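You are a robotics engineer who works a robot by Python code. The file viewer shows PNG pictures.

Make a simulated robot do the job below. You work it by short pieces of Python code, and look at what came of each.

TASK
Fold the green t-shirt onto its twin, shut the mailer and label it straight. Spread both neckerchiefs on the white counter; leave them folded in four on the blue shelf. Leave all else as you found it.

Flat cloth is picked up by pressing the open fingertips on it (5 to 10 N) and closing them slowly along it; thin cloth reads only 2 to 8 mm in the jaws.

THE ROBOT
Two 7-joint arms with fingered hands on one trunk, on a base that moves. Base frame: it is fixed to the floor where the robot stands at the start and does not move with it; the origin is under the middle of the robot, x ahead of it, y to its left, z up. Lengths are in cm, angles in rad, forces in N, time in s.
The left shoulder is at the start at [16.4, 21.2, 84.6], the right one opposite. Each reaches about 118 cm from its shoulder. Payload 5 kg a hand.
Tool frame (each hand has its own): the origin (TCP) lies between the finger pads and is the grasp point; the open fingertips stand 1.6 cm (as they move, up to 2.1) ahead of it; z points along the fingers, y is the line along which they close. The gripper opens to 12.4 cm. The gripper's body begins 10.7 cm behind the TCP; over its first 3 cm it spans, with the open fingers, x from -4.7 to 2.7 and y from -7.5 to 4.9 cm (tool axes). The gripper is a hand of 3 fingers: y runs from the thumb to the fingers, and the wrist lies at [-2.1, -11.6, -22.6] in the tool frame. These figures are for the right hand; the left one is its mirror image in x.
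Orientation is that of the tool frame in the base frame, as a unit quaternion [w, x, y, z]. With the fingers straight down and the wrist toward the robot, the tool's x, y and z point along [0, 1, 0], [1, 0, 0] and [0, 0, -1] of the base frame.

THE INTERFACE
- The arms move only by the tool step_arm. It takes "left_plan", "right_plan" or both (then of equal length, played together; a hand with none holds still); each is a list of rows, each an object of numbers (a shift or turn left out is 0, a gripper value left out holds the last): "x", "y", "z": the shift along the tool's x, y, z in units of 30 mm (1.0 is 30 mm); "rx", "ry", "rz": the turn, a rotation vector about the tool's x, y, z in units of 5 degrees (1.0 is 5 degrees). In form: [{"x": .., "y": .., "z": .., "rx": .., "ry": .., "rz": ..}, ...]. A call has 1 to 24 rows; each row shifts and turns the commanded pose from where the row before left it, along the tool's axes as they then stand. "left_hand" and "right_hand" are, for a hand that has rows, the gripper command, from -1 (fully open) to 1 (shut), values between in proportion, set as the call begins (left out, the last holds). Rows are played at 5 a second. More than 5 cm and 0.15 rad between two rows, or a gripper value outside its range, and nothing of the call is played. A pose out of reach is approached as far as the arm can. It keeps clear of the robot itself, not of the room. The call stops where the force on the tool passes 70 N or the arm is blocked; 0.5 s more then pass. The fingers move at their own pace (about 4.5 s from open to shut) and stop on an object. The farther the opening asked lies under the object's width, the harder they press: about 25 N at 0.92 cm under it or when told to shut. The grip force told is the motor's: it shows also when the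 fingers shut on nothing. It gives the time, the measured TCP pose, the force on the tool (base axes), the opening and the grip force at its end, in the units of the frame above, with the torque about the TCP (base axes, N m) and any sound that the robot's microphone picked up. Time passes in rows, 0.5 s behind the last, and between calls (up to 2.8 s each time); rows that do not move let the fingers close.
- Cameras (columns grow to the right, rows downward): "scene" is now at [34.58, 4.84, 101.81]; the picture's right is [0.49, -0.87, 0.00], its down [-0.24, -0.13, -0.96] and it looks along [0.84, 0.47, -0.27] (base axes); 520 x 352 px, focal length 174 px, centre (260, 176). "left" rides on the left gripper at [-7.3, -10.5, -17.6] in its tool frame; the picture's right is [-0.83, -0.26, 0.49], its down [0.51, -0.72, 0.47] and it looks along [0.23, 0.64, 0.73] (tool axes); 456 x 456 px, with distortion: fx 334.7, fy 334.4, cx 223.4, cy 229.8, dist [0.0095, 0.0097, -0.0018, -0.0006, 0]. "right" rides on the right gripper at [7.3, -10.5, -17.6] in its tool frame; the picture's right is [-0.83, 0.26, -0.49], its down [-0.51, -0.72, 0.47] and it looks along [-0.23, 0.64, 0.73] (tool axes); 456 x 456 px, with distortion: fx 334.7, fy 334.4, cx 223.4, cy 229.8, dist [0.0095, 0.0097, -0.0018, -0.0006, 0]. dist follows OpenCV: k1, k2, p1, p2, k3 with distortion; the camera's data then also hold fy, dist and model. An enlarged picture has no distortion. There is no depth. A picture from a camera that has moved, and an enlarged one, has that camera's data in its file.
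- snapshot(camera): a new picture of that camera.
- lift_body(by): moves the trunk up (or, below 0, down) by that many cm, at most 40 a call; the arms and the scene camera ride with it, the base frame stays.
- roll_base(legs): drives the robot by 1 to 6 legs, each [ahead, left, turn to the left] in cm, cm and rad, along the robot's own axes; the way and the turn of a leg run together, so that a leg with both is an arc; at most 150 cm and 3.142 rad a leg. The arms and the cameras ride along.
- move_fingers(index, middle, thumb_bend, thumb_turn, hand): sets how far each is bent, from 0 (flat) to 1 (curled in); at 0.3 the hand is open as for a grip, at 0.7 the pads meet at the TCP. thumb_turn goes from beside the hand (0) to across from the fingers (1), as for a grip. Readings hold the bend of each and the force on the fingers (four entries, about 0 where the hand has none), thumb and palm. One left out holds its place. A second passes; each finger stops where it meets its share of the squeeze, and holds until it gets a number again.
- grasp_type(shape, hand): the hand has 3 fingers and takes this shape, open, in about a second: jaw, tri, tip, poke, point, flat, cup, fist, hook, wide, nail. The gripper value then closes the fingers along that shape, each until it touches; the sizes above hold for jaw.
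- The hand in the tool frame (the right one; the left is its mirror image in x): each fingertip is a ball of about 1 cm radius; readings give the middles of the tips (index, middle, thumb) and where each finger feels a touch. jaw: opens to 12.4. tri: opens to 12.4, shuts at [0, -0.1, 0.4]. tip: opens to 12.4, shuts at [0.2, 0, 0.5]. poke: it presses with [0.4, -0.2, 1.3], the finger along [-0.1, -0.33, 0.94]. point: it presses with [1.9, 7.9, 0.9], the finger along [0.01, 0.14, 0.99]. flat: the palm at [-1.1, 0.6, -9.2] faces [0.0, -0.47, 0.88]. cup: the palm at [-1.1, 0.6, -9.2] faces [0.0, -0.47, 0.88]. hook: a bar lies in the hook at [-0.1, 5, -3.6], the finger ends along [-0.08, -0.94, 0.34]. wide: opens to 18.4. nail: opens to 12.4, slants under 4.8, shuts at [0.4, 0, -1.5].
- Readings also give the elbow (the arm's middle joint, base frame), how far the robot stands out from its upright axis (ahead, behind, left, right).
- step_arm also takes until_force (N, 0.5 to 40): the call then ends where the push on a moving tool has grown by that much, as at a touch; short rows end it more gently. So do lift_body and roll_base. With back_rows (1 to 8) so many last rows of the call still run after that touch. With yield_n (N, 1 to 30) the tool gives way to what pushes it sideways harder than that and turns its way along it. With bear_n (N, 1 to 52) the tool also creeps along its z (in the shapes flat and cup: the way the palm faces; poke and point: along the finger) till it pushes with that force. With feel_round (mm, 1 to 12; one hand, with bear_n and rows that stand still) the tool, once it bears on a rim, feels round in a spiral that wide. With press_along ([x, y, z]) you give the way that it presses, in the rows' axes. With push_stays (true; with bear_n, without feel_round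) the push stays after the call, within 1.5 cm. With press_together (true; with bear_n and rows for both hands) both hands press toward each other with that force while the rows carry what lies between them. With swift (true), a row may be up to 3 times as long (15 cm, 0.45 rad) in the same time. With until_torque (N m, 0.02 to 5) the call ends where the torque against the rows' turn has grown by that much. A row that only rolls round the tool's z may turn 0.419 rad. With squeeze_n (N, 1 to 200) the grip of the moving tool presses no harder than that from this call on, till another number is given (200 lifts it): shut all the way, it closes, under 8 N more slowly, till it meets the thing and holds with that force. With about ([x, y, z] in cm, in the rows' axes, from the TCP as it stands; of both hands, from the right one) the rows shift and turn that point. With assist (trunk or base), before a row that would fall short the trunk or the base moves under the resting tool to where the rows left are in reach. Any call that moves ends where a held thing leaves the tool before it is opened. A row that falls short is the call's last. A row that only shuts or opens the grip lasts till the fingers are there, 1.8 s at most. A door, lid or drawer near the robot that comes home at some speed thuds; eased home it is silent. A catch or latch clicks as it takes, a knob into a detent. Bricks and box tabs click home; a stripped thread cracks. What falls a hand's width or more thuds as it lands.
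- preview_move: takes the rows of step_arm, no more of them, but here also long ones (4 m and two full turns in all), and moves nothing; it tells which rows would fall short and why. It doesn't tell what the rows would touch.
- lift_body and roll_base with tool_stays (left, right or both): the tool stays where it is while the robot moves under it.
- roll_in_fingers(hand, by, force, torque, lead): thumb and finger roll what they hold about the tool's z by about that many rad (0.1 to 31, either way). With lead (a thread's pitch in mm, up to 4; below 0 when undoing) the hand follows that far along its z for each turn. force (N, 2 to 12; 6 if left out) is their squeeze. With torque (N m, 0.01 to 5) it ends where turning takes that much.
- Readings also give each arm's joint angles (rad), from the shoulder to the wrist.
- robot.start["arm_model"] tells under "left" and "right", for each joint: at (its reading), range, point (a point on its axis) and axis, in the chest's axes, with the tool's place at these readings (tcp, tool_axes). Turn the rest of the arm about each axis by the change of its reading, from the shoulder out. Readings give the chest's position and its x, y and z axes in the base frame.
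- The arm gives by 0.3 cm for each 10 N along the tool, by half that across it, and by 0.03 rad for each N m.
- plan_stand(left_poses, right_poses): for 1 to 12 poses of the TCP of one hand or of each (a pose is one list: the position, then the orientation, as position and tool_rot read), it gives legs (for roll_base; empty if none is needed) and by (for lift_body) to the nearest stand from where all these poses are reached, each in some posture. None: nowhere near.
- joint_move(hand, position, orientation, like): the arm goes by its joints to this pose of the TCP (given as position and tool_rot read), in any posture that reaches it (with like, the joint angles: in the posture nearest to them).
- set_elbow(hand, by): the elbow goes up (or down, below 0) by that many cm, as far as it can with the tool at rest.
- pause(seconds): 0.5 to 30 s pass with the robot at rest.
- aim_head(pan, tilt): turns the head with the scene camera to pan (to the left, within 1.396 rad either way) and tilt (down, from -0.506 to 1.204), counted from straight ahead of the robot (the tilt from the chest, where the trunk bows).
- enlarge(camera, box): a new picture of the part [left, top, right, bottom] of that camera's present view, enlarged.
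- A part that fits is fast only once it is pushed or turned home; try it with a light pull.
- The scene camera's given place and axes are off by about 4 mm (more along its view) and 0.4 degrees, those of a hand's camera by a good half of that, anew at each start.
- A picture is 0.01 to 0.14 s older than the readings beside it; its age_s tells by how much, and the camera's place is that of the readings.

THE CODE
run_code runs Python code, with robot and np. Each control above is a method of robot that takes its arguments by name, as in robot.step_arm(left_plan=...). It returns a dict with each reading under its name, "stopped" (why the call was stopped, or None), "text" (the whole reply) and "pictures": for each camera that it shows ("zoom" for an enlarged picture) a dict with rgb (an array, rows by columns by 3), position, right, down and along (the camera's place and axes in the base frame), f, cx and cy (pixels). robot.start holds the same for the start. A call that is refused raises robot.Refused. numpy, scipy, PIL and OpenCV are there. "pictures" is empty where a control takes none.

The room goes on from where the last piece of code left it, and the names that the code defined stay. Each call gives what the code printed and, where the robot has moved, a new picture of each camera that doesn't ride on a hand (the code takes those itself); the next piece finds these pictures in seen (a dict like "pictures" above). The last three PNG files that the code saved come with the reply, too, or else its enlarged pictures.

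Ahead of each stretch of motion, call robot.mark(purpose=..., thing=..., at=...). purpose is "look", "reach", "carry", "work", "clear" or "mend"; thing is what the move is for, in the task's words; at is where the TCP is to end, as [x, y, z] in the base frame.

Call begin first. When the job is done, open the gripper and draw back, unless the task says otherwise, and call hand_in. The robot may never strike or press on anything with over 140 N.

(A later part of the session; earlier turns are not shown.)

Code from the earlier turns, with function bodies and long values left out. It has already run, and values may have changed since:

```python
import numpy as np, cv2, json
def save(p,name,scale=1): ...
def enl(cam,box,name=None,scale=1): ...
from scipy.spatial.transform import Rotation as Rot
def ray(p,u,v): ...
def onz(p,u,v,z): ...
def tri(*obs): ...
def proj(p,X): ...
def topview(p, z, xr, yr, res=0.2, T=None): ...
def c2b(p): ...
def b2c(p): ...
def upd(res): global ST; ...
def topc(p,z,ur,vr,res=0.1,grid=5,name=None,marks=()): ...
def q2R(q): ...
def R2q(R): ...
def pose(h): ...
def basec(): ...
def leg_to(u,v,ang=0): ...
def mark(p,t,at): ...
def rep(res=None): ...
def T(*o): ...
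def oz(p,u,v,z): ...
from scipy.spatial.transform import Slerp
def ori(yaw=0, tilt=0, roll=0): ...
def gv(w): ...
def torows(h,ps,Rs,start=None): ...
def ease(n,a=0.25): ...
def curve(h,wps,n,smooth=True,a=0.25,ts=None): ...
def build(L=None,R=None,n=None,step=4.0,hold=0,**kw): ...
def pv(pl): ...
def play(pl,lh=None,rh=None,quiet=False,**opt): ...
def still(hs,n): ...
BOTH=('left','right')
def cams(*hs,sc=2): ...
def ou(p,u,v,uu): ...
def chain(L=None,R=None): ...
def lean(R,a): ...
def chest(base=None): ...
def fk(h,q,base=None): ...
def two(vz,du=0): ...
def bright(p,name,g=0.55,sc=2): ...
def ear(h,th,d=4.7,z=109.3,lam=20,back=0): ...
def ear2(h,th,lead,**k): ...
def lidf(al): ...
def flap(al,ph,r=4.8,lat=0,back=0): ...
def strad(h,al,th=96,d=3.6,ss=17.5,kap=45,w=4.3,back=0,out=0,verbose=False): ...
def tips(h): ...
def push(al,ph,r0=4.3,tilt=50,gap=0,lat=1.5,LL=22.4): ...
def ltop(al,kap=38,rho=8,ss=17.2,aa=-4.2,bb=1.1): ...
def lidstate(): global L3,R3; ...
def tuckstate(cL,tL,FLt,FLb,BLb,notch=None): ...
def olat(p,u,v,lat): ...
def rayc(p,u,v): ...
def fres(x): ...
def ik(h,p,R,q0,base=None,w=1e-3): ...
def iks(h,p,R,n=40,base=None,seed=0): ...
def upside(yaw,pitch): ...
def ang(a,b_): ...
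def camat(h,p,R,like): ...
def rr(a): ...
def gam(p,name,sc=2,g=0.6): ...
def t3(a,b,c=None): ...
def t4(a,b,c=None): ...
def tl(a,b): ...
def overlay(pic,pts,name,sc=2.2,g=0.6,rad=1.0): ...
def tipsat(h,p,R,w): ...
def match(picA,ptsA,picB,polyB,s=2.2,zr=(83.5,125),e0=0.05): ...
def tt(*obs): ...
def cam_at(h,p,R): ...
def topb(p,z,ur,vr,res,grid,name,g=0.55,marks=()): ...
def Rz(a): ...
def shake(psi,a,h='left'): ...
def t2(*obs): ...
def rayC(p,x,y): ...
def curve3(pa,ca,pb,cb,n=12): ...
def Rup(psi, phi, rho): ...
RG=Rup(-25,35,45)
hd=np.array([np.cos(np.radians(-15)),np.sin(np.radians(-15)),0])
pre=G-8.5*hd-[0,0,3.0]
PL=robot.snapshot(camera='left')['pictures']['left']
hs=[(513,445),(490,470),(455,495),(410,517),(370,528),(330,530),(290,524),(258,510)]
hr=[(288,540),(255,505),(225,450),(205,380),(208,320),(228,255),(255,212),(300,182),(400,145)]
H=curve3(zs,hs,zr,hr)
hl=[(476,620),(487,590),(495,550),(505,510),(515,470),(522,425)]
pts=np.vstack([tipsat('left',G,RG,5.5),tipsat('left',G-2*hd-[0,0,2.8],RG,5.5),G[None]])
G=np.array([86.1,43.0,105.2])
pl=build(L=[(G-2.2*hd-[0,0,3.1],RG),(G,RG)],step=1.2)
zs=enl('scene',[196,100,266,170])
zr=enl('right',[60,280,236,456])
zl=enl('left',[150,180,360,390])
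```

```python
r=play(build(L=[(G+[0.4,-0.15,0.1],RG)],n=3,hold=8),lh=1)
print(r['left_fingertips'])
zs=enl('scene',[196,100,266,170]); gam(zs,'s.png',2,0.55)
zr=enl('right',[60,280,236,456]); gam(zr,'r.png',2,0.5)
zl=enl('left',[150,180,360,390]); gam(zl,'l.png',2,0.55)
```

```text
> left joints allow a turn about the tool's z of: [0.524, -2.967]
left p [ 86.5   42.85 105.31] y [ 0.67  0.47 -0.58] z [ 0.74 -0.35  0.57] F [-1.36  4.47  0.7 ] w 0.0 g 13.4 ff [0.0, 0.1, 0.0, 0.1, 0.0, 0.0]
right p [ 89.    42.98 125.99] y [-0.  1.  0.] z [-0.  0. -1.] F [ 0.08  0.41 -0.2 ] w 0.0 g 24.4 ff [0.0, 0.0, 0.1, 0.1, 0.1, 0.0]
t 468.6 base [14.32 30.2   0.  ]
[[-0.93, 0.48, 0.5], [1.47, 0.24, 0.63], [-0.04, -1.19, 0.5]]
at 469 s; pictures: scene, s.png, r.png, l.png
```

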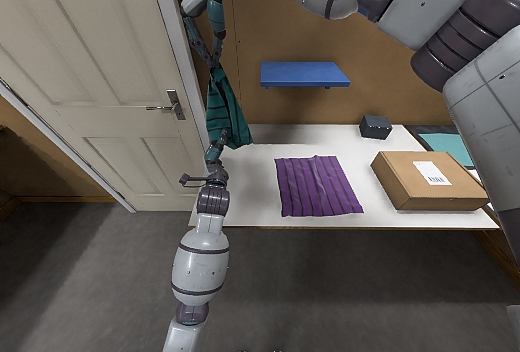

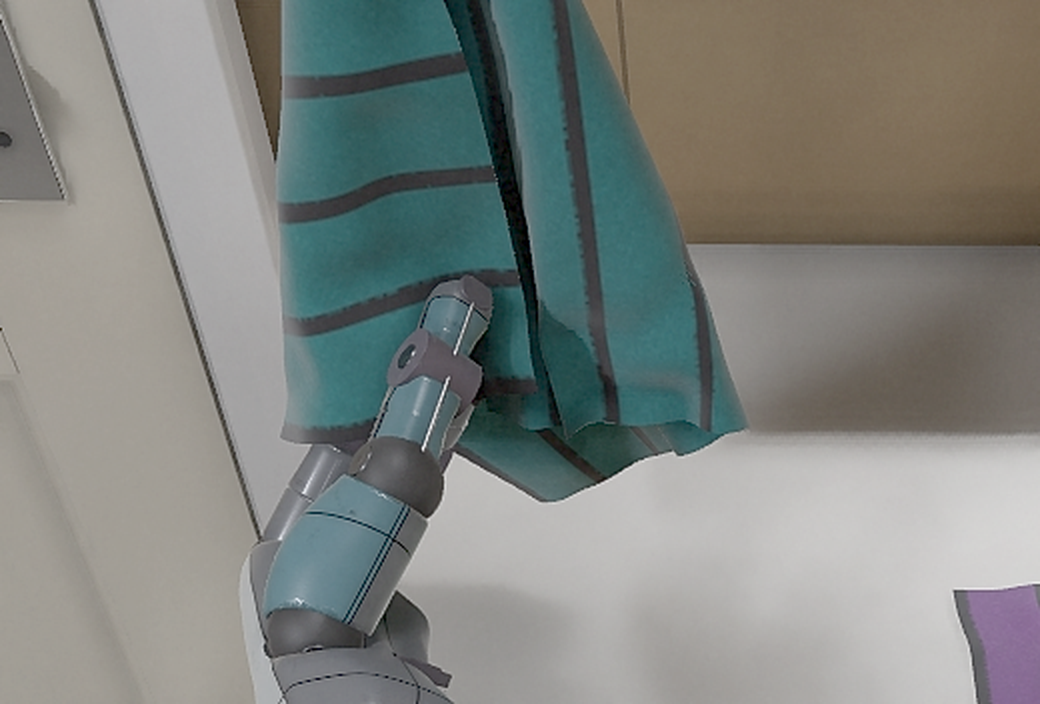

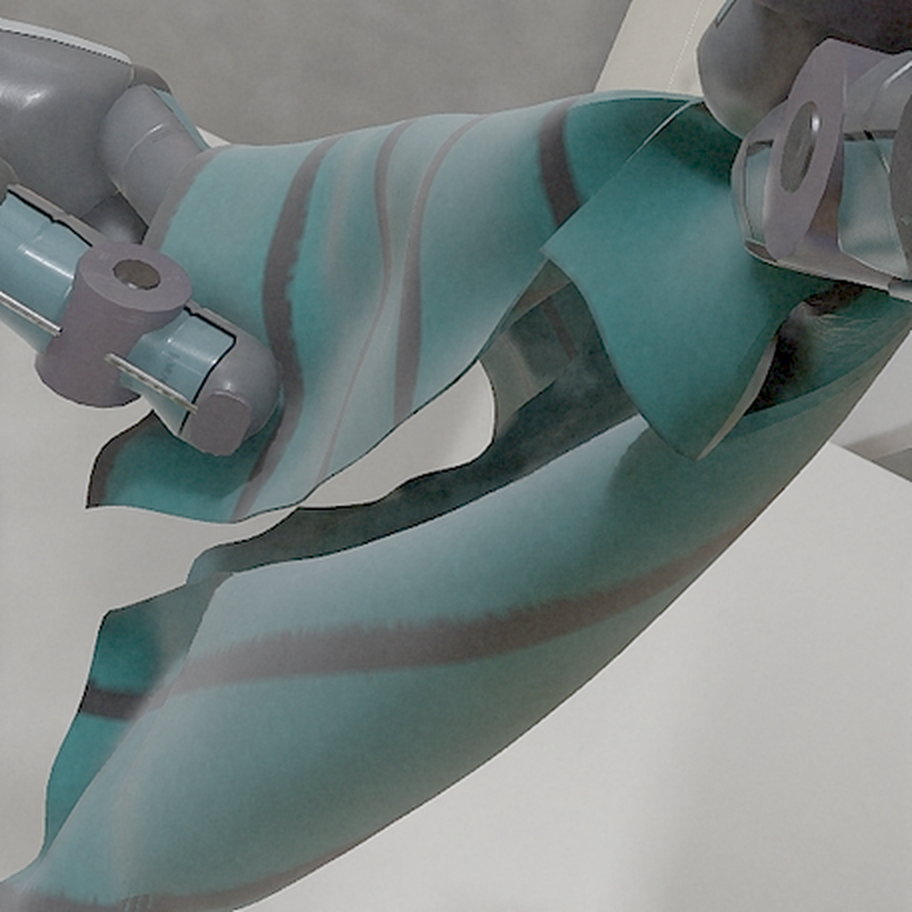

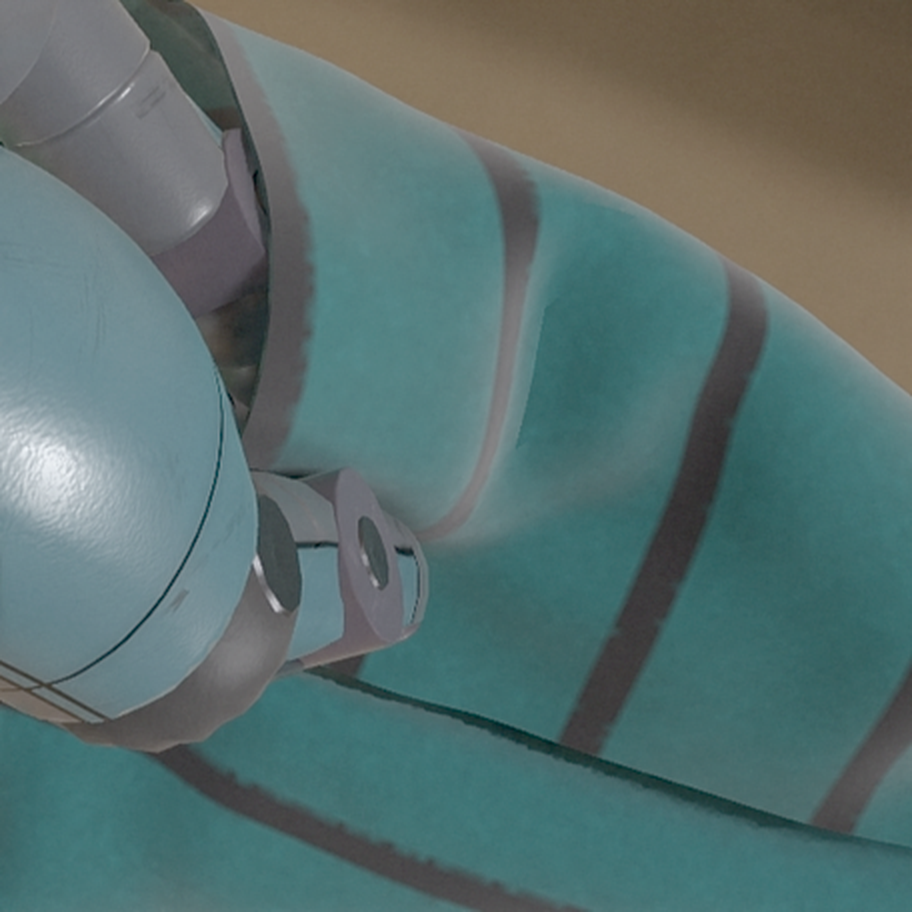

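```python
RLh=ori(90,-42)
def sl(Ra,Rb,t): return Slerp([0,1],Rot.from_matrix([Ra,Rb]))(t).as_matrix()
pL0,RL0=pose('left'); pR0,RR0=pose('right')
c0=(pL0+pR0)/2; c1=np.array([92,40.6,116.8])
wL=[];wR=[]
for t in (0.25,0.5,0.75,1.0):
    th=t*np.pi/2; d=np.array([-0.12*(1-t),np.sin(th),-np.cos(th)]); d/=np.linalg.norm(d)
    L=20.3+0.9*t; c=c0+(c1-c0)*t+[0,0,1.2*np.sin(np.pi*t)]
    wL.append((c+d*L/2,sl(RL0,RLh,t))); wR.append((c-d*L/2,ori(90,0)))
    print(np.round(wL[-1][0],1),wL[-1][1][:,2],wL[-1][1][:,1],np.round(wR[-1][0],1),np.round(cam_at('left',*wL[-1]),0).tolist())
pl=build(L=wL,R=wR,step=2.5,ts=[0.25,0.5,0.75,1]); pv(pl)
chain(L=wL+[([80,51.2,99],RLh),([67.5,51.2,87],ori(90,-35))],R=wR+[([80,30,99],ori(90,0)),([67.5,30,86.5],ori(90,0))])
```

```text
[ 87.9  46.2 107.3] [ 0.8  -0.57  0.2 ] [ 0.52  0.47 -0.72] [ 89.7  38.4 126.2] [[71.0, 56.0, 116.0], [63.0, 52.0, 110.0]]
[ 89.3  49.1 110.1] [ 0.67 -0.72 -0.2 ] [ 0.33  0.53 -0.79] [ 90.5  34.4 124.7] [[79.0, 59.0, 126.0], [69.0, 58.0, 123.0]]
[ 90.6  50.9 113.3] [ 0.38 -0.75 -0.54] [ 0.14  0.62 -0.77] [ 91.3  31.5 121.4] [[89.0, 59.0, 133.0], [78.0, 60.0, 134.0]]
[ 92.   51.2 116.8] [-0.   -0.67 -0.74] [ 0.    0.74 -0.67] [ 92.   30.  116.8] [[99.0, 55.0, 137.0], [90.0, 58.0, 141.0]]
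preview 16 rows: every row is in reach
left fingertips at the last pose, as now bent (base frame): [[63.2, 85.2, 116.2], [60.9, 84.1, 116.2], [62.7, 84.0, 117.2]]
right fingertips at the last pose, as now bent (base frame): [[70.3, 65.4, 116.4], [72.5, 66.5, 116.3], [71.7, 64.9, 116.4]]
every row is in reach
left fingertips at the last pose, as now bent (base frame): [[40.8, 75.0, 86.5], [38.6, 73.9, 86.5], [40.3, 73.7, 87.4]]
right fingertips at the last pose, as now bent (base frame): [[48.0, 55.3, 86.0], [50.2, 56.5, 86.0], [49.4, 54.9, 86.0]]
at 472 s; pictures: scene
```

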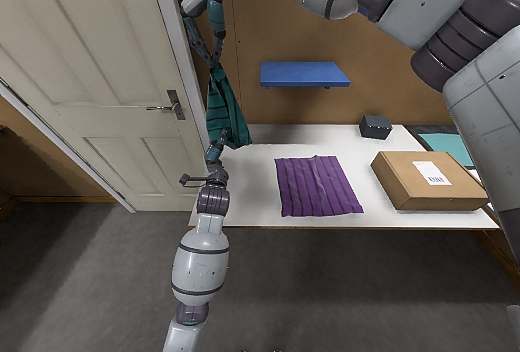

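```python
pl=build(L=wL,R=wR,step=2.0,ts=[0.25,0.5,0.75,1],n=22)
mark('carry','teal neckerchief',wL[-1][0])
r=play(pl)
print(r['left_fingertips'])
zs=enl('scene',[180,50,300,190]); gam(zs,'s.png',2,0.6)
PL,PR=cams('left','right'); gam(PL,'l.png',2,0.6); gam(PR,'r.png',2,0.6); gam(zs,'s.png',2,0.6)
```

```text
> left joints allow a turn about the tool's z of: [4.887, -1.222]
  > right joints allow a turn about the tool's z of: [4.014, -2.094]
left p [ 92.08  51.18 116.75] y [-0.    0.74 -0.67] z [-0.   -0.67 -0.74] F [ 0.89  2.89 -0.5 ] w 0.0 g 25.1 ff [0.0, 0.1, 0.0, 0.0, 0.0, 0.1]
right p [ 91.97  29.98 116.82] y [0. 1. 0.] z [ 0.  0. -1.] F [-0.14  0.17 -0.1 ] w 0.0 g 25.4 ff [0.0, 0.0, 0.0, 0.0, 0.0, 0.0]
t 477.0 base [14.32 30.2   0.  ]
[[-0.97, 0.33, 0.49], [1.6, 0.32, 0.49], [0.1, -0.87, 0.3]]
at 478 s; pictures: scene, l.png, r.png, s.png
```

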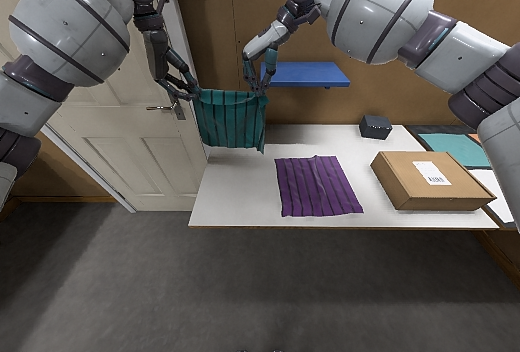

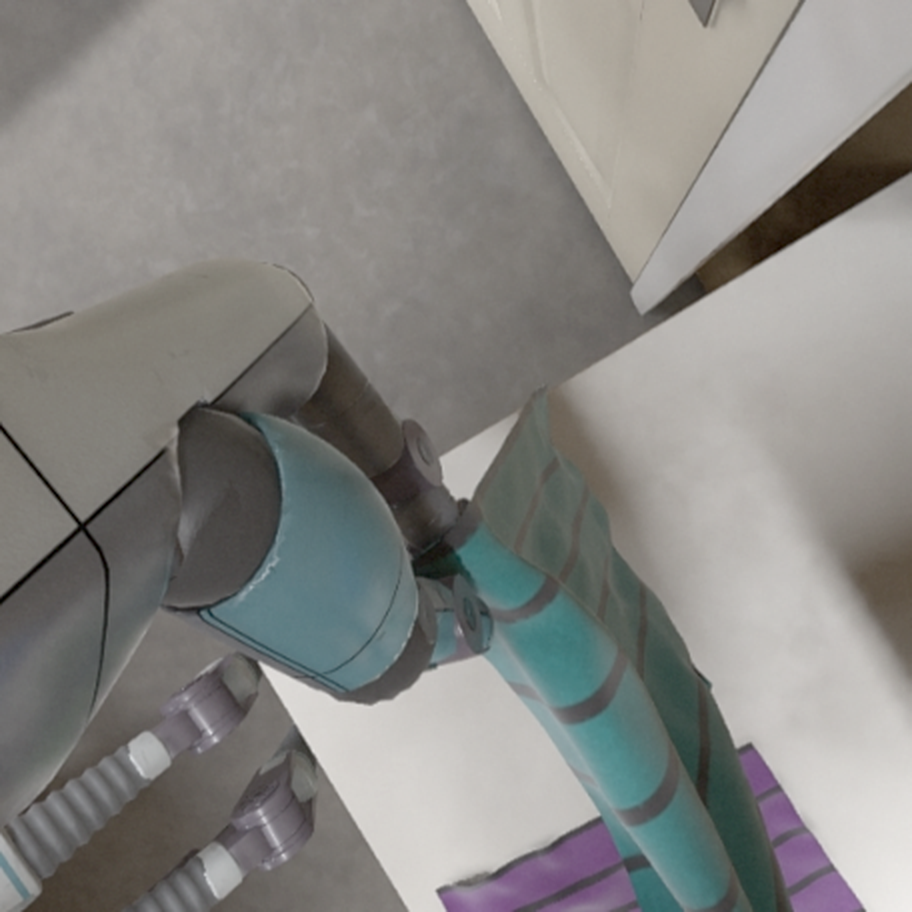

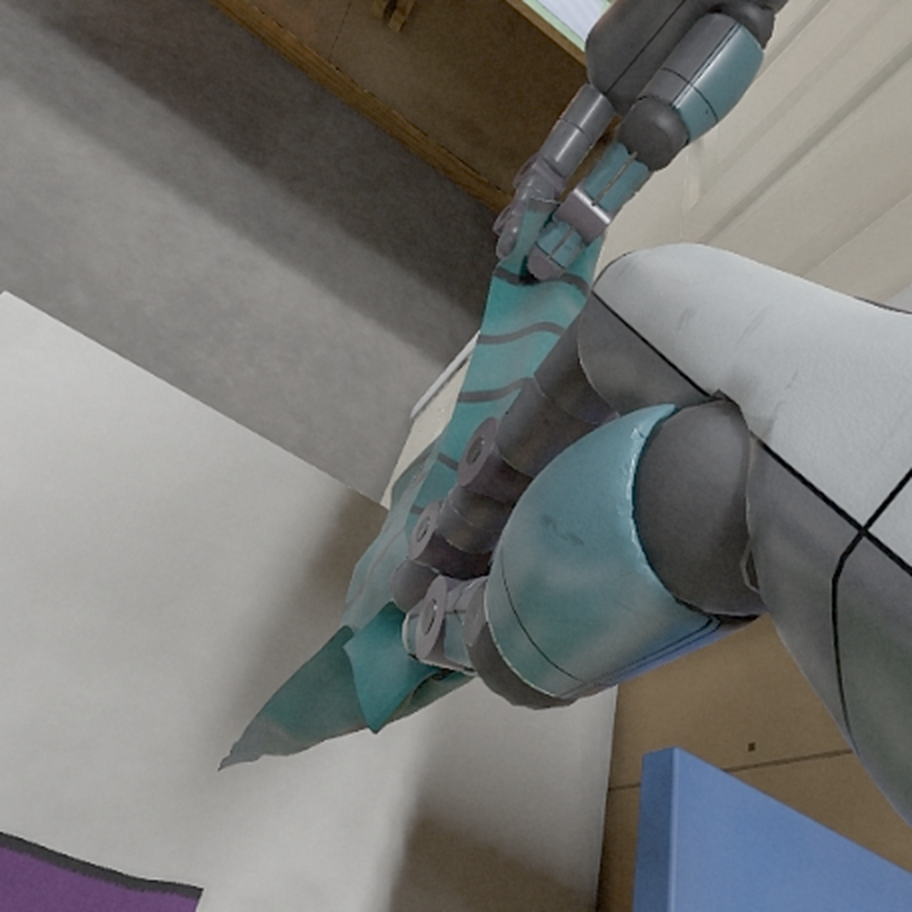

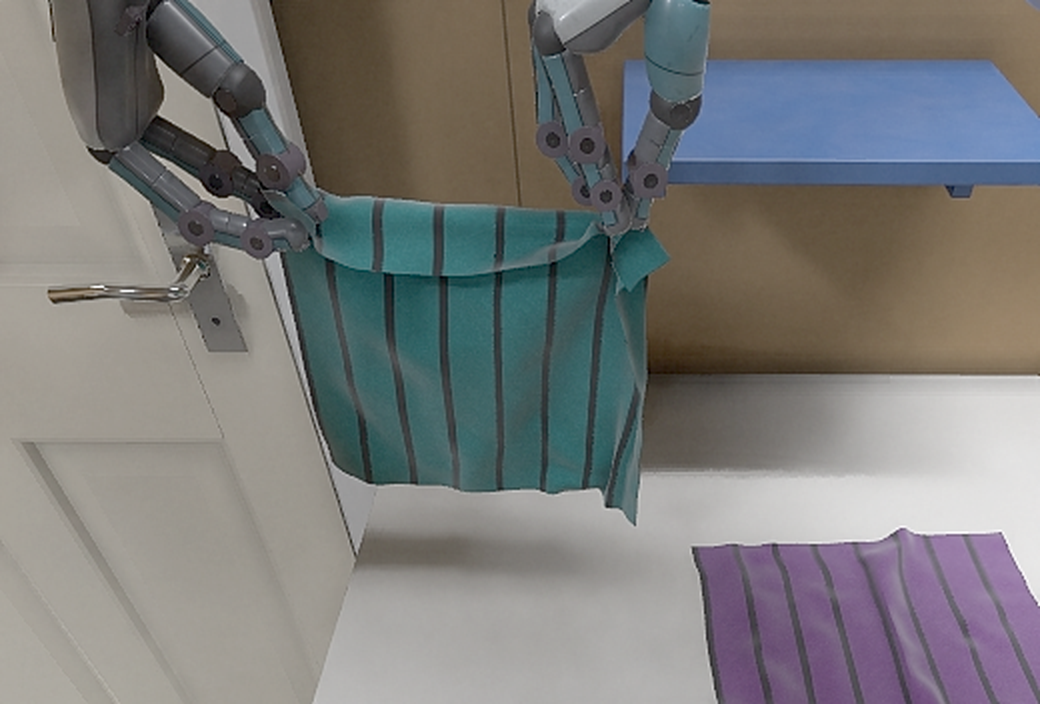

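```python
print('D',t2((zs,635,524),(PR,220,768)))
print('fold',t2((zs,603,488),(PR,345,628)))
print('A',t2((zs,335,465),(PL,543,388)))
for x,y in [(367,483),(410,484),(456,488),(500,490),(544,491),(585,488)]: print(ou(zs,x/2,y/2,94))
print('Cflap',t2((zs,626,291),(PR,375,730)),t2((zs,668,257),(PR,345,645)))
print('purple',oz(zs,693/2,547/2,84.3),oz(PR,202/2,888/2,84.3))
z1=enl('scene',[240,80,290,160]); gam(z1,'s.png',2,0.6)
```

```text
D (array([92.2, 28.8, 89.4]), array([0.21, 0.21]))
fold (array([93.1, 34.2, 95.1]), array([3.18, 3.18]))
A (array([96.7, 55.2, 92.2]), array([0.09, 0.09]))
[94.   51.76 92.45]
[94.   48.12 92.35]
[94.   44.27 91.92]
[94.   40.53 91.7 ]
[94.   36.77 91.6 ]
[94.   33.25 91.93]
Cflap (array([ 94. ,  28.9, 109.1]), array([0.97, 0.97])) (array([ 89.7,  27.7, 114.4]), array([0.52, 0.52]))
purple [94.83 23.51 84.3 ] [95.14 23.2  84.3 ]
at 481 s; pictures: s.png
```

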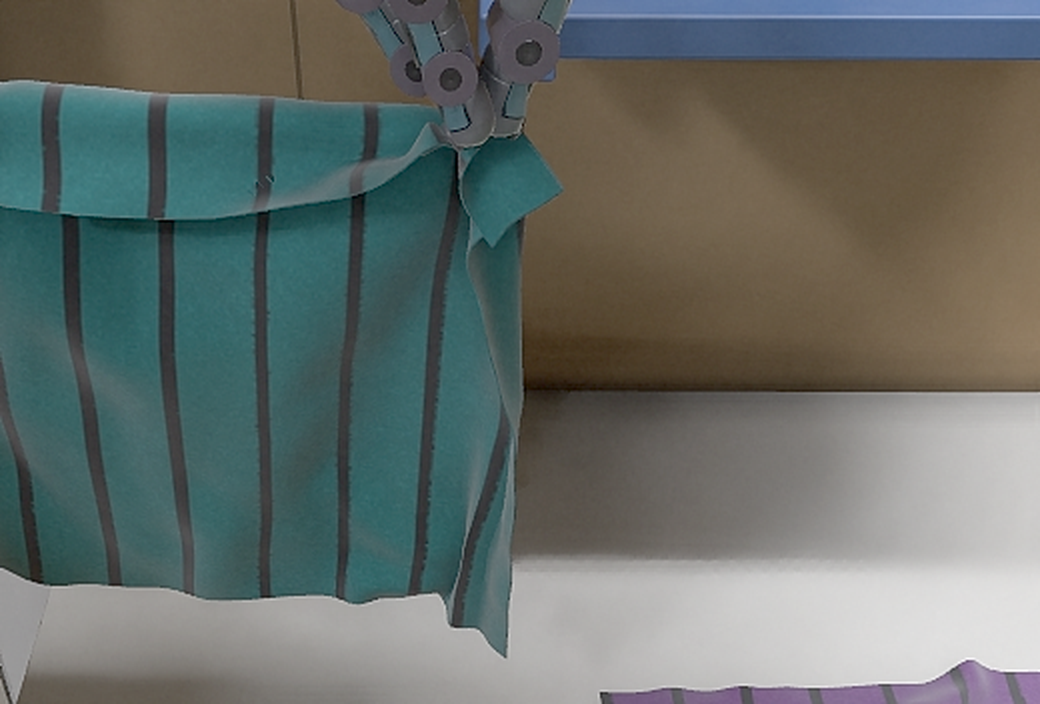

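```python
Rr=ori(90,-22); Rl=ori(90,-35)
pts=[(94.5,27.2,112.8),(92.5,28.6,108.8),(85.5,30.6,102.5),(77,31.0,96),(68.5,30.7,90.8)]
wR=[(list(p),Rr) for p in pts]; wL=[(list(np.array(p)+[0,20.9,0.2]),RLh if i<2 else Rl) for i,p in enumerate(pts)]
pl=build(L=wL,R=wR,step=2.2); pv(pl)
mark('work','teal neckerchief',wR[-1][0])
r=play(pl)
zs=enl('scene',[180,130,300,230]); 
PL,PR=cams('left','right'); gam(PL,'l.png',2,0.6); gam(PR,'r.png',2,0.6); gam(zs,'s.png',2,0.7)
```

```text
preview 31 rows: every row is in reach
left fingertips at the last pose, as now bent (base frame): [[41.6, 75.8, 90.4], [39.3, 74.8, 90.4], [41.1, 74.6, 91.2]]
right fingertips at the last pose, as now bent (base frame): [[48.7, 56.1, 90.4], [51.0, 57.2, 90.3], [50.1, 55.7, 90.8]]
  > left joints allow a turn about the tool's z of: [1.745, -0.349]
  > right joints allow a turn about the tool's z of: [2.793, -2.618]
left p [68.59 51.58 90.97] y [-0.    0.82 -0.58] z [ 0.01 -0.58 -0.82] F [ 1.28  3.26 -0.4 ] w 0.0 g 24.8 ff [0.0, 0.0, 0.1, 0.1, 0.0, 0.0]
right p [68.55 30.77 90.8 ] y [ 0.    0.93 -0.38] z [ 0.   -0.38 -0.93] F [0.48 0.33 0.3 ] w 0.0 g 24.7 ff [0.0, 0.1, 0.1, 0.0, 0.0, 0.0]
t 490.6 base [14.32 30.2   0.  ]
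at 491 s; pictures: scene, l.png, r.png, s.png
```

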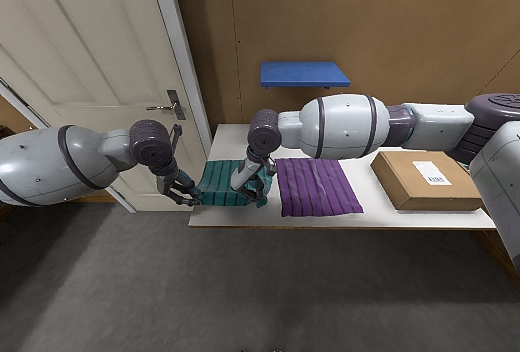

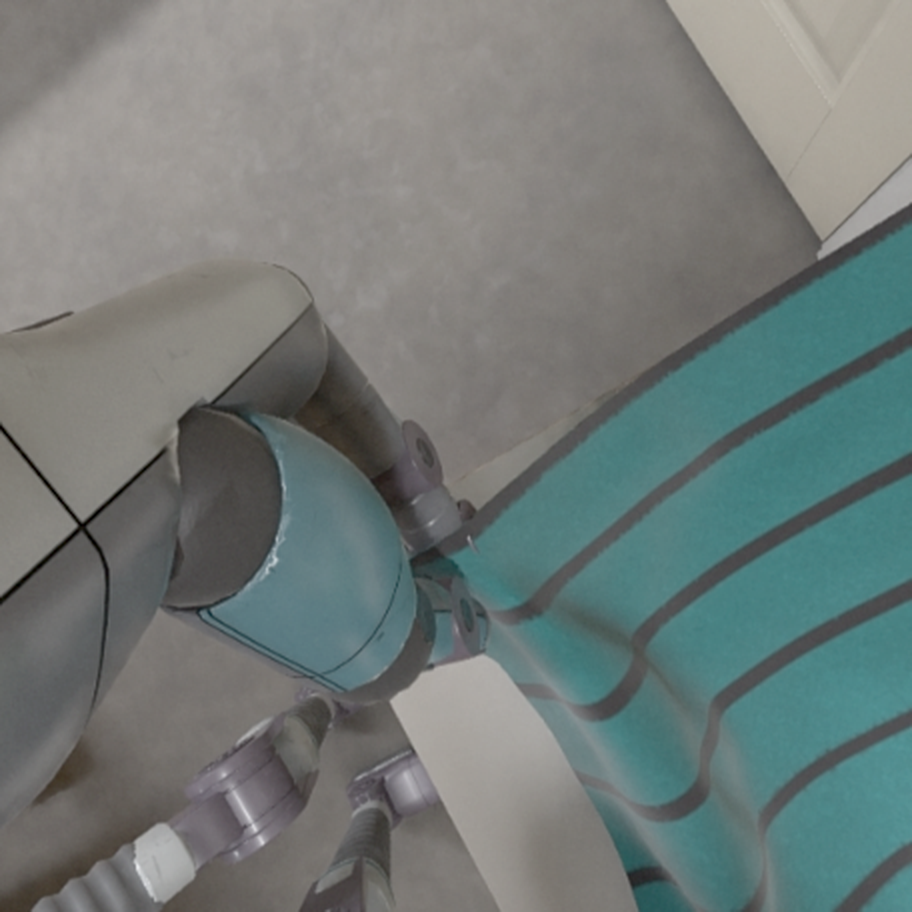

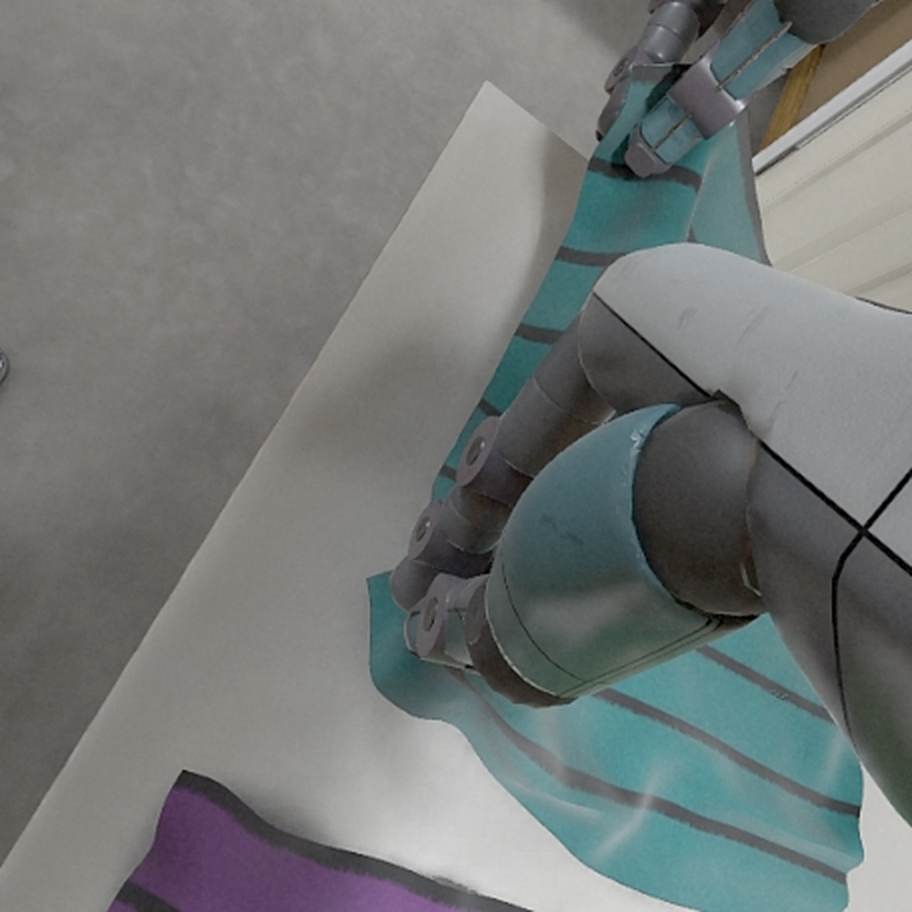

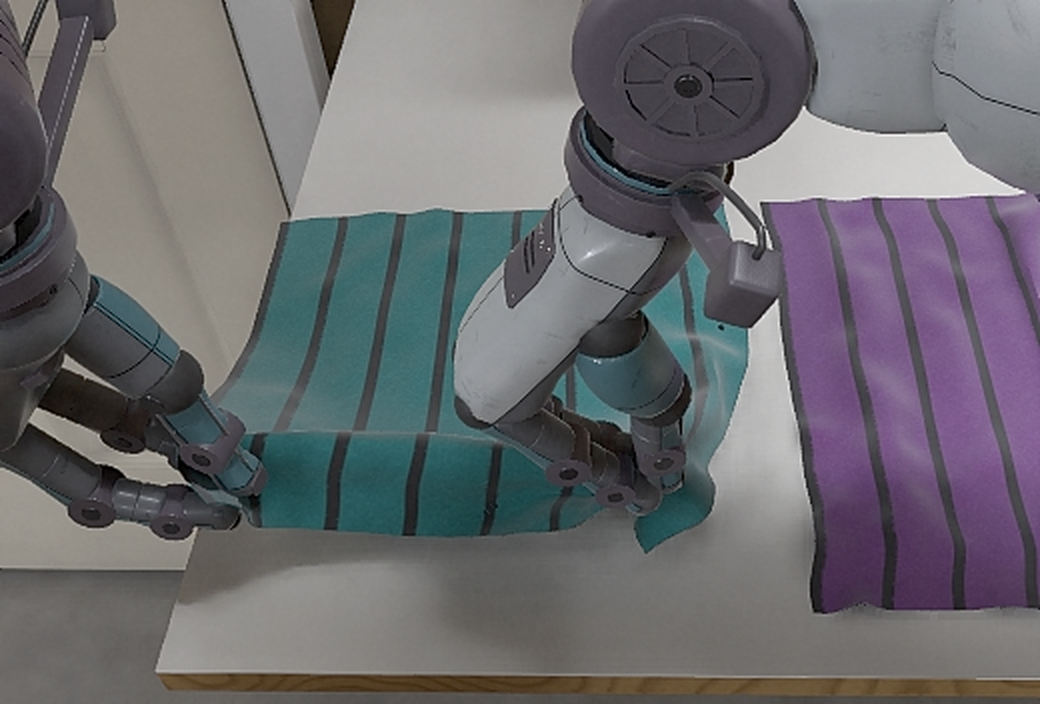

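```python
print([np.round(oz(zs,x/2,y/2,84.4),1) for x,y in [(282,222),(460,211),(725,205),(750,345),(783,345),(158,673),(290,218)]])
wR=[([66.0,29.9,89.3],ori(90,-15)),([66.1,29.7,86.3],ori(90,-3))]
wL=[([66.0,50.9,89.6],ori(90,-32)),([66.1,50.9,86.7],ori(90,-28))]
pl=build(L=wL,R=wR,step=1.0); pv(pl)
mark('work','teal neckerchief',wR[-1][0])
r=play(pl)
zs=enl('scene',[180,140,300,240]); 
PL,PR=cams('left','right'); gam(PL,'l.png',2,0.6); gam(PR,'r.png',2,0.6); gam(zs,'s.png',2,0.7)
```

```text
[array([92.8, 54.8, 84.4]), array([93.9, 43.4, 84.4]), array([94.5, 26. , 84.4]), array([82.4, 24.9, 84.4]), array([82.4, 22.9, 84.4]), array([61.6, 54.4, 84.4]), array([93.2, 54.4, 84.4])]
preview 12 rows: every row is in reach
left fingertips at the last pose, as now bent (base frame): [[39.7, 74.2, 86.2], [37.2, 73.2, 86.0], [38.9, 72.9, 86.9]]
right fingertips at the last pose, as now bent (base frame): [[46.9, 54.2, 85.9], [49.1, 55.5, 85.8], [48.2, 53.9, 85.9]]
  > left joints allow a turn about the tool's z of: [1.92, -0.349]
  > right joints allow a turn about the tool's z of: [2.618, -3.142]
left p [66.08 50.95 86.71] y [ 0.    0.88 -0.47] z [-0.   -0.47 -0.88] F [ 0.5   2.52 -0.1 ] w 0.0 g 25.0 ff [0.0, 0.0, 0.0, 0.0, 0.0, 0.0]
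right p [66.07 29.69 86.22] y [ 0.    1.   -0.05] z [ 0.   -0.05 -1.  ] F [0.21 0.45 0.3 ] w 0.0 g 25.3 ff [0.0, 0.1, 0.1, 0.0, 0.0, 0.0]
t 495.7 base [14.32 30.2   0.  ]
at 496 s; pictures: scene, l.png, r.png, s.png
```

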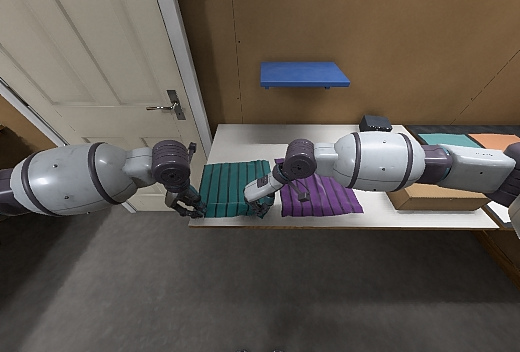

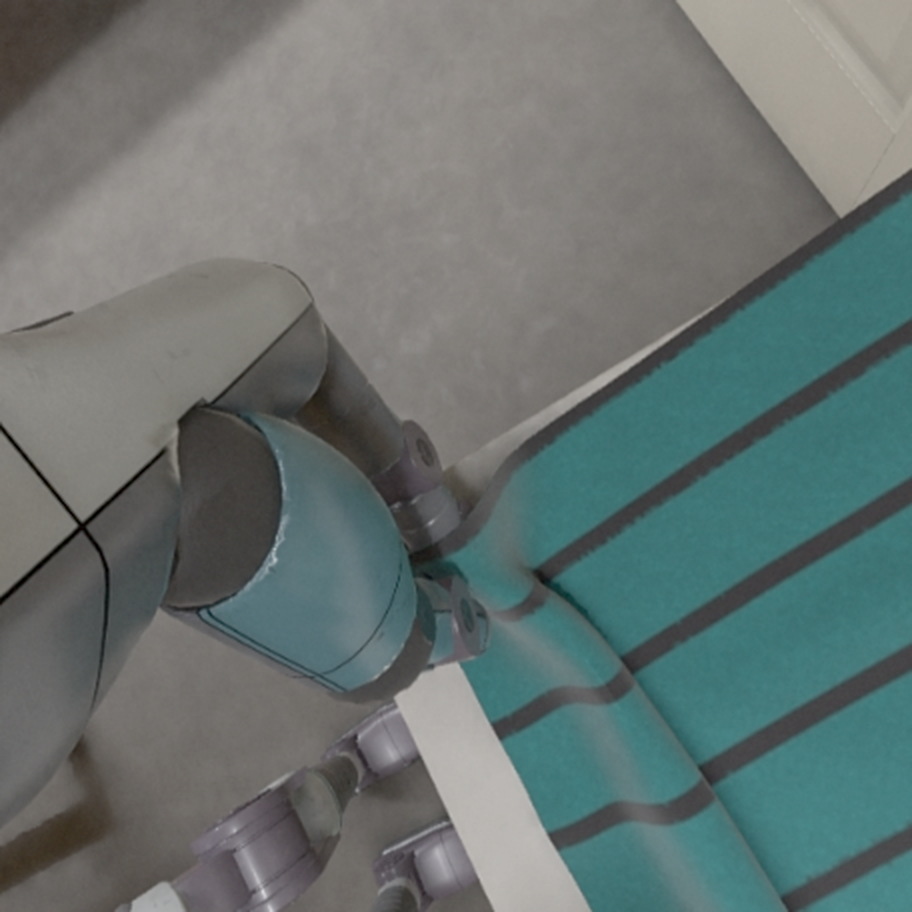

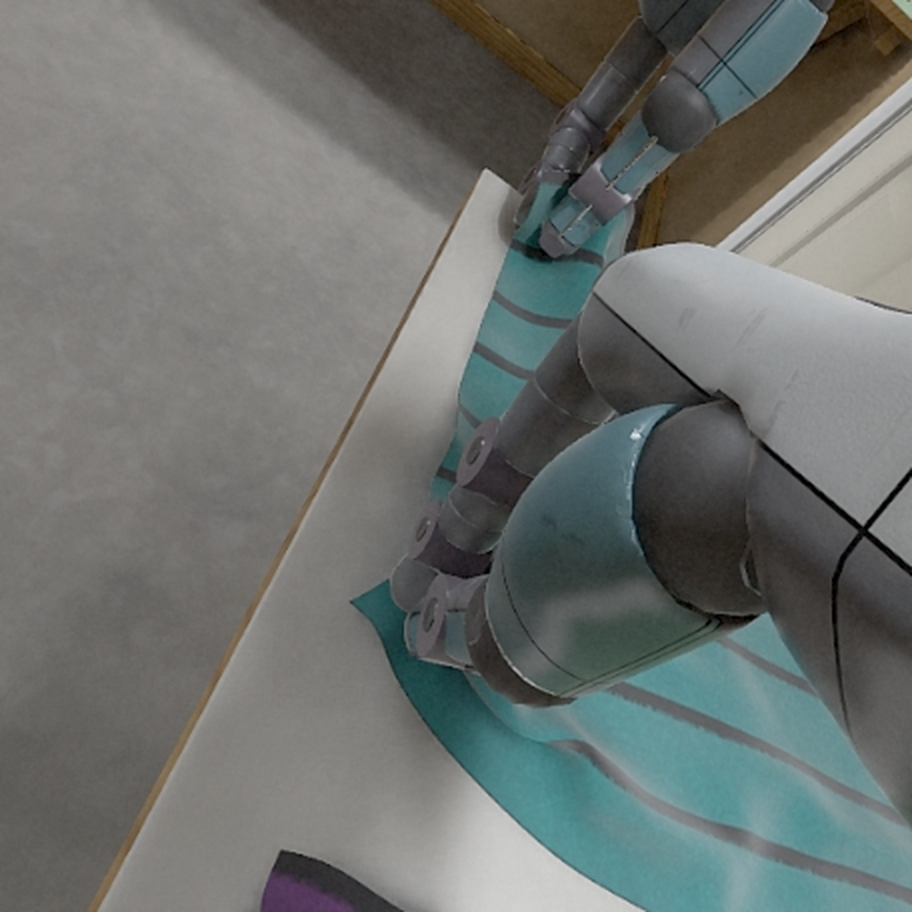

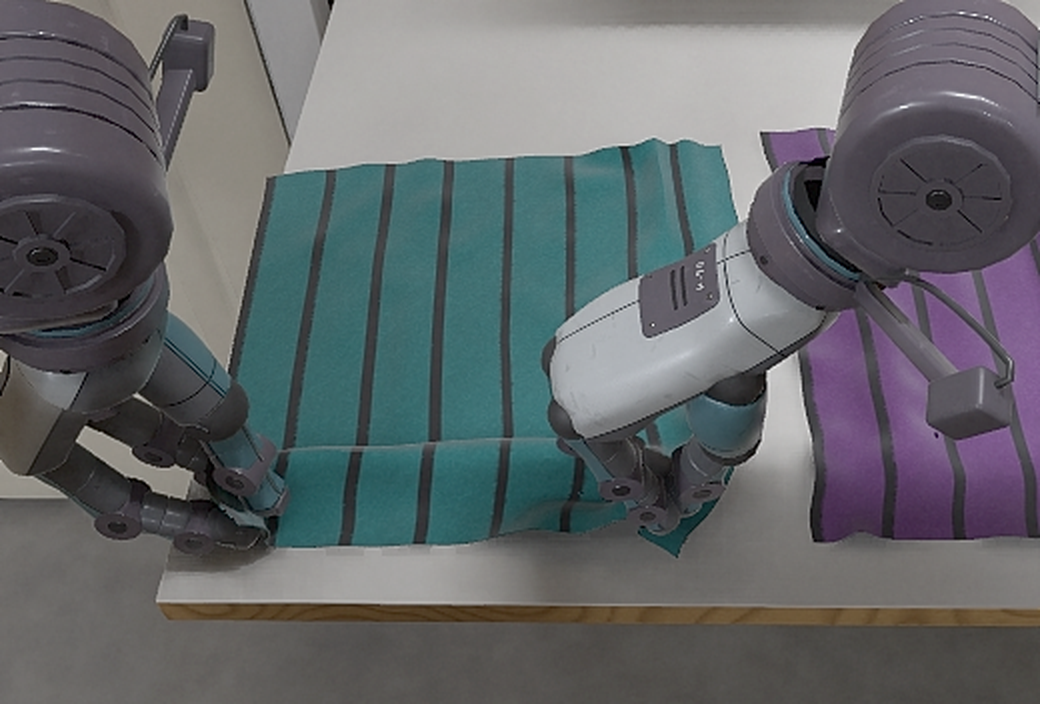

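```python
p,R=pose('right')
mark('work','teal neckerchief',[66.1,27.1,85.7])
r=play(build(R=[([66.1,29.7,85.9],ori(90,0))],n=2,hold=3),bear_n=8,quiet=True)
p,R=pose('right'); print(p)
r=play(build(R=[([66.1,27.1,p[2]],ori(90,0))],n=7,hold=1),rh=gv(3.6),bear_n=8)
print(r['right_fingertips'])
zs=enl('scene',[180,140,300,240]); gam(zs,'s.png',2,0.7)
PR=robot.snapshot(camera='right')['pictures']['right']; gam(PR,'r.png',2,0.6)
```

```text
[66.12 29.68 85.58]
  > right joints allow a turn about the tool's z of: [2.793, -3.142]
left p [66.07 50.96 86.72] y [ 0.    0.88 -0.47] z [-0.   -0.47 -0.88] F [ 0.71  2.75 -0.3 ] w 0.0 g 25.0 ff [0.1, 0.0, 0.0, 0.0, 0.0, 0.1]
right p [66.13 27.04 85.43] y [-0.  1.  0.] z [-0.01  0.   -1.  ] F [-0.17 -0.36  4.8 ] w 3.56 g 0.0 ff [0.8, 0.0, 0.0, 0.0, 0.2, 0.0]
t 499.5 base [14.32 30.2   0.  ]
[[0.81, 2.68, 0.47], [-1.47, 2.77, 0.37], [-0.02, -2.89, 0.27]]
at 500 s; pictures: scene, s.png, r.png
```

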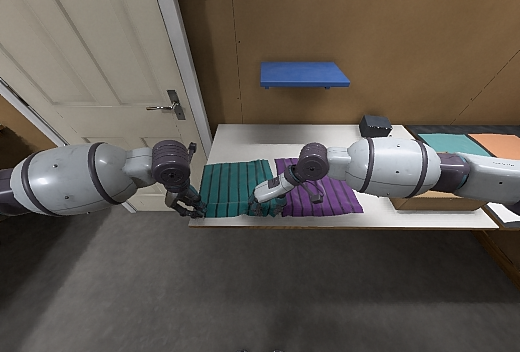

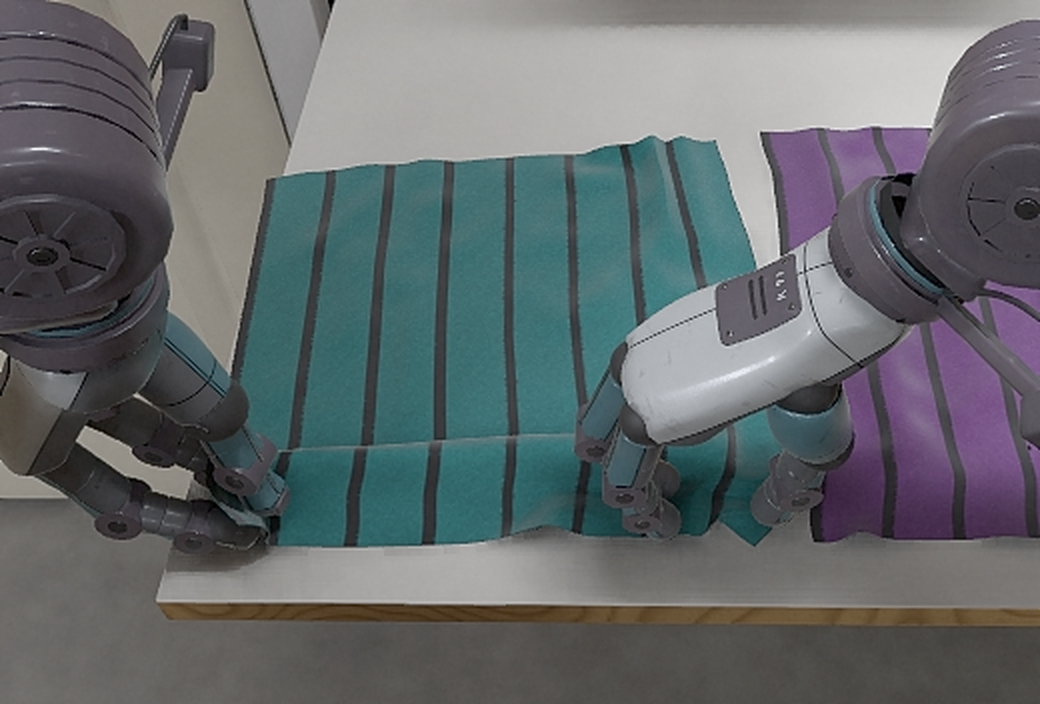

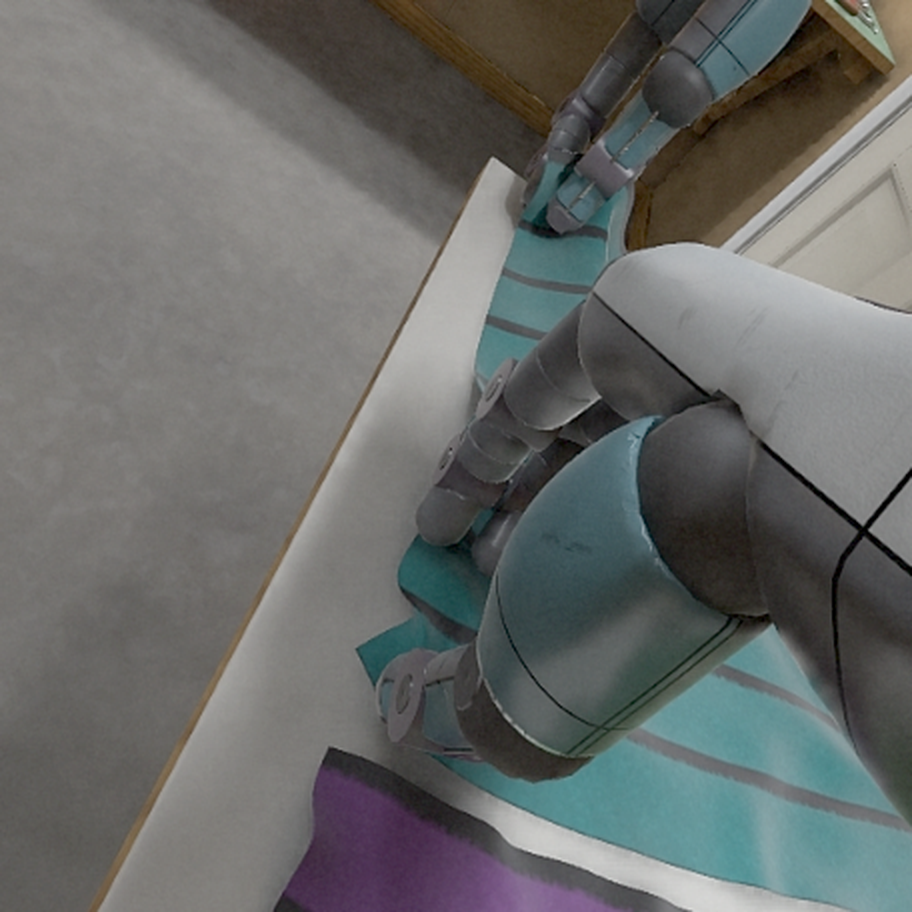

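```python
R9=ori(90,0)
tp=np.array([87.8,43.0,86.4])
pl=build(R=[([66.5,27.3,88.3],R9),([76,33,90.5],R9),([86.5,42,88.8],R9),(tp,R9)],step=3); pv(pl)
mark('reach','teal neckerchief',tp)
r=play({'right':pl['right'][:3]},quiet=True); r=play({'right':pl['right'][3:]},rh=gv(9.5),quiet=True)
r=play(build(R=[(tp-[0,0,0.6],R9)],n=2,hold=3),bear_n=7)
print(r['right_fingertips'],r['right_wrist_torque'])
p,R=pose('right')
mark('work','teal neckerchief',p+[3.4,0,0])
r=play(build(R=[(p+[3.4,-0.2,0],ori(85,0))],step=0.8),bear_n=7)
zs=enl('scene',[180,140,300,240]); gam(zs,'s.png',2,0.7)
PL=robot.snapshot(camera='left')['pictures']['left']; gam(PL,'l.png',2,0.6)
```

```text
preview 16 rows: every row is in reach
right fingertips at the last pose, as now bent (base frame): [[60.0, 77.9, 85.7], [62.1, 78.9, 85.8], [63.1, 73.1, 85.8]]
  > right joints allow a turn about the tool's z of: [1.745, -2.443]
left p [66.03 50.94 86.72] y [ 0.    0.88 -0.47] z [-0.   -0.47 -0.88] F [0.79 3.16 0.1 ] w 0.0 g 25.3 ff [0.0, 0.0, 0.1, 0.1, 0.1, 0.0]
right p [87.78 43.03 85.29] y [0. 1. 0.] z [ 0.01  0.   -1.  ] F [0.48 0.33 6.7 ] w 8.79 g 1.2 ff [0.0, 0.0, 0.0, 0.0, 0.6, 0.0]
t 506.6 base [14.32 30.2   0.  ]
[[0.81, 5.4, 0.49], [-1.46, 5.28, 0.44], [0.08, -5.28, 0.36]] [0.03, 0.09, 0.06]
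  > right joints allow a turn about the tool's z of: [3.491, -2.269]
left p [66.06 50.93 86.74] y [ 0.    0.88 -0.47] z [-0.   -0.47 -0.88] F [ 1.68  3.19 -0.6 ] w 0.0 g 25.2 ff [0.1, 0.1, 0.1, 0.1, 0.0, 0.1]
right p [91.09 42.81 85.31] y [0.08 1.   0.  ] z [-0.  0. -1.] F [-2.2   0.24  5.9 ] w 8.84 g 0.7 ff [0.0, 0.1, 0.1, 0.0, 0.0, 0.0]
t 508.3 base [14.32 30.2   0.  ]
at 509 s; pictures: scene, s.png, l.png
```

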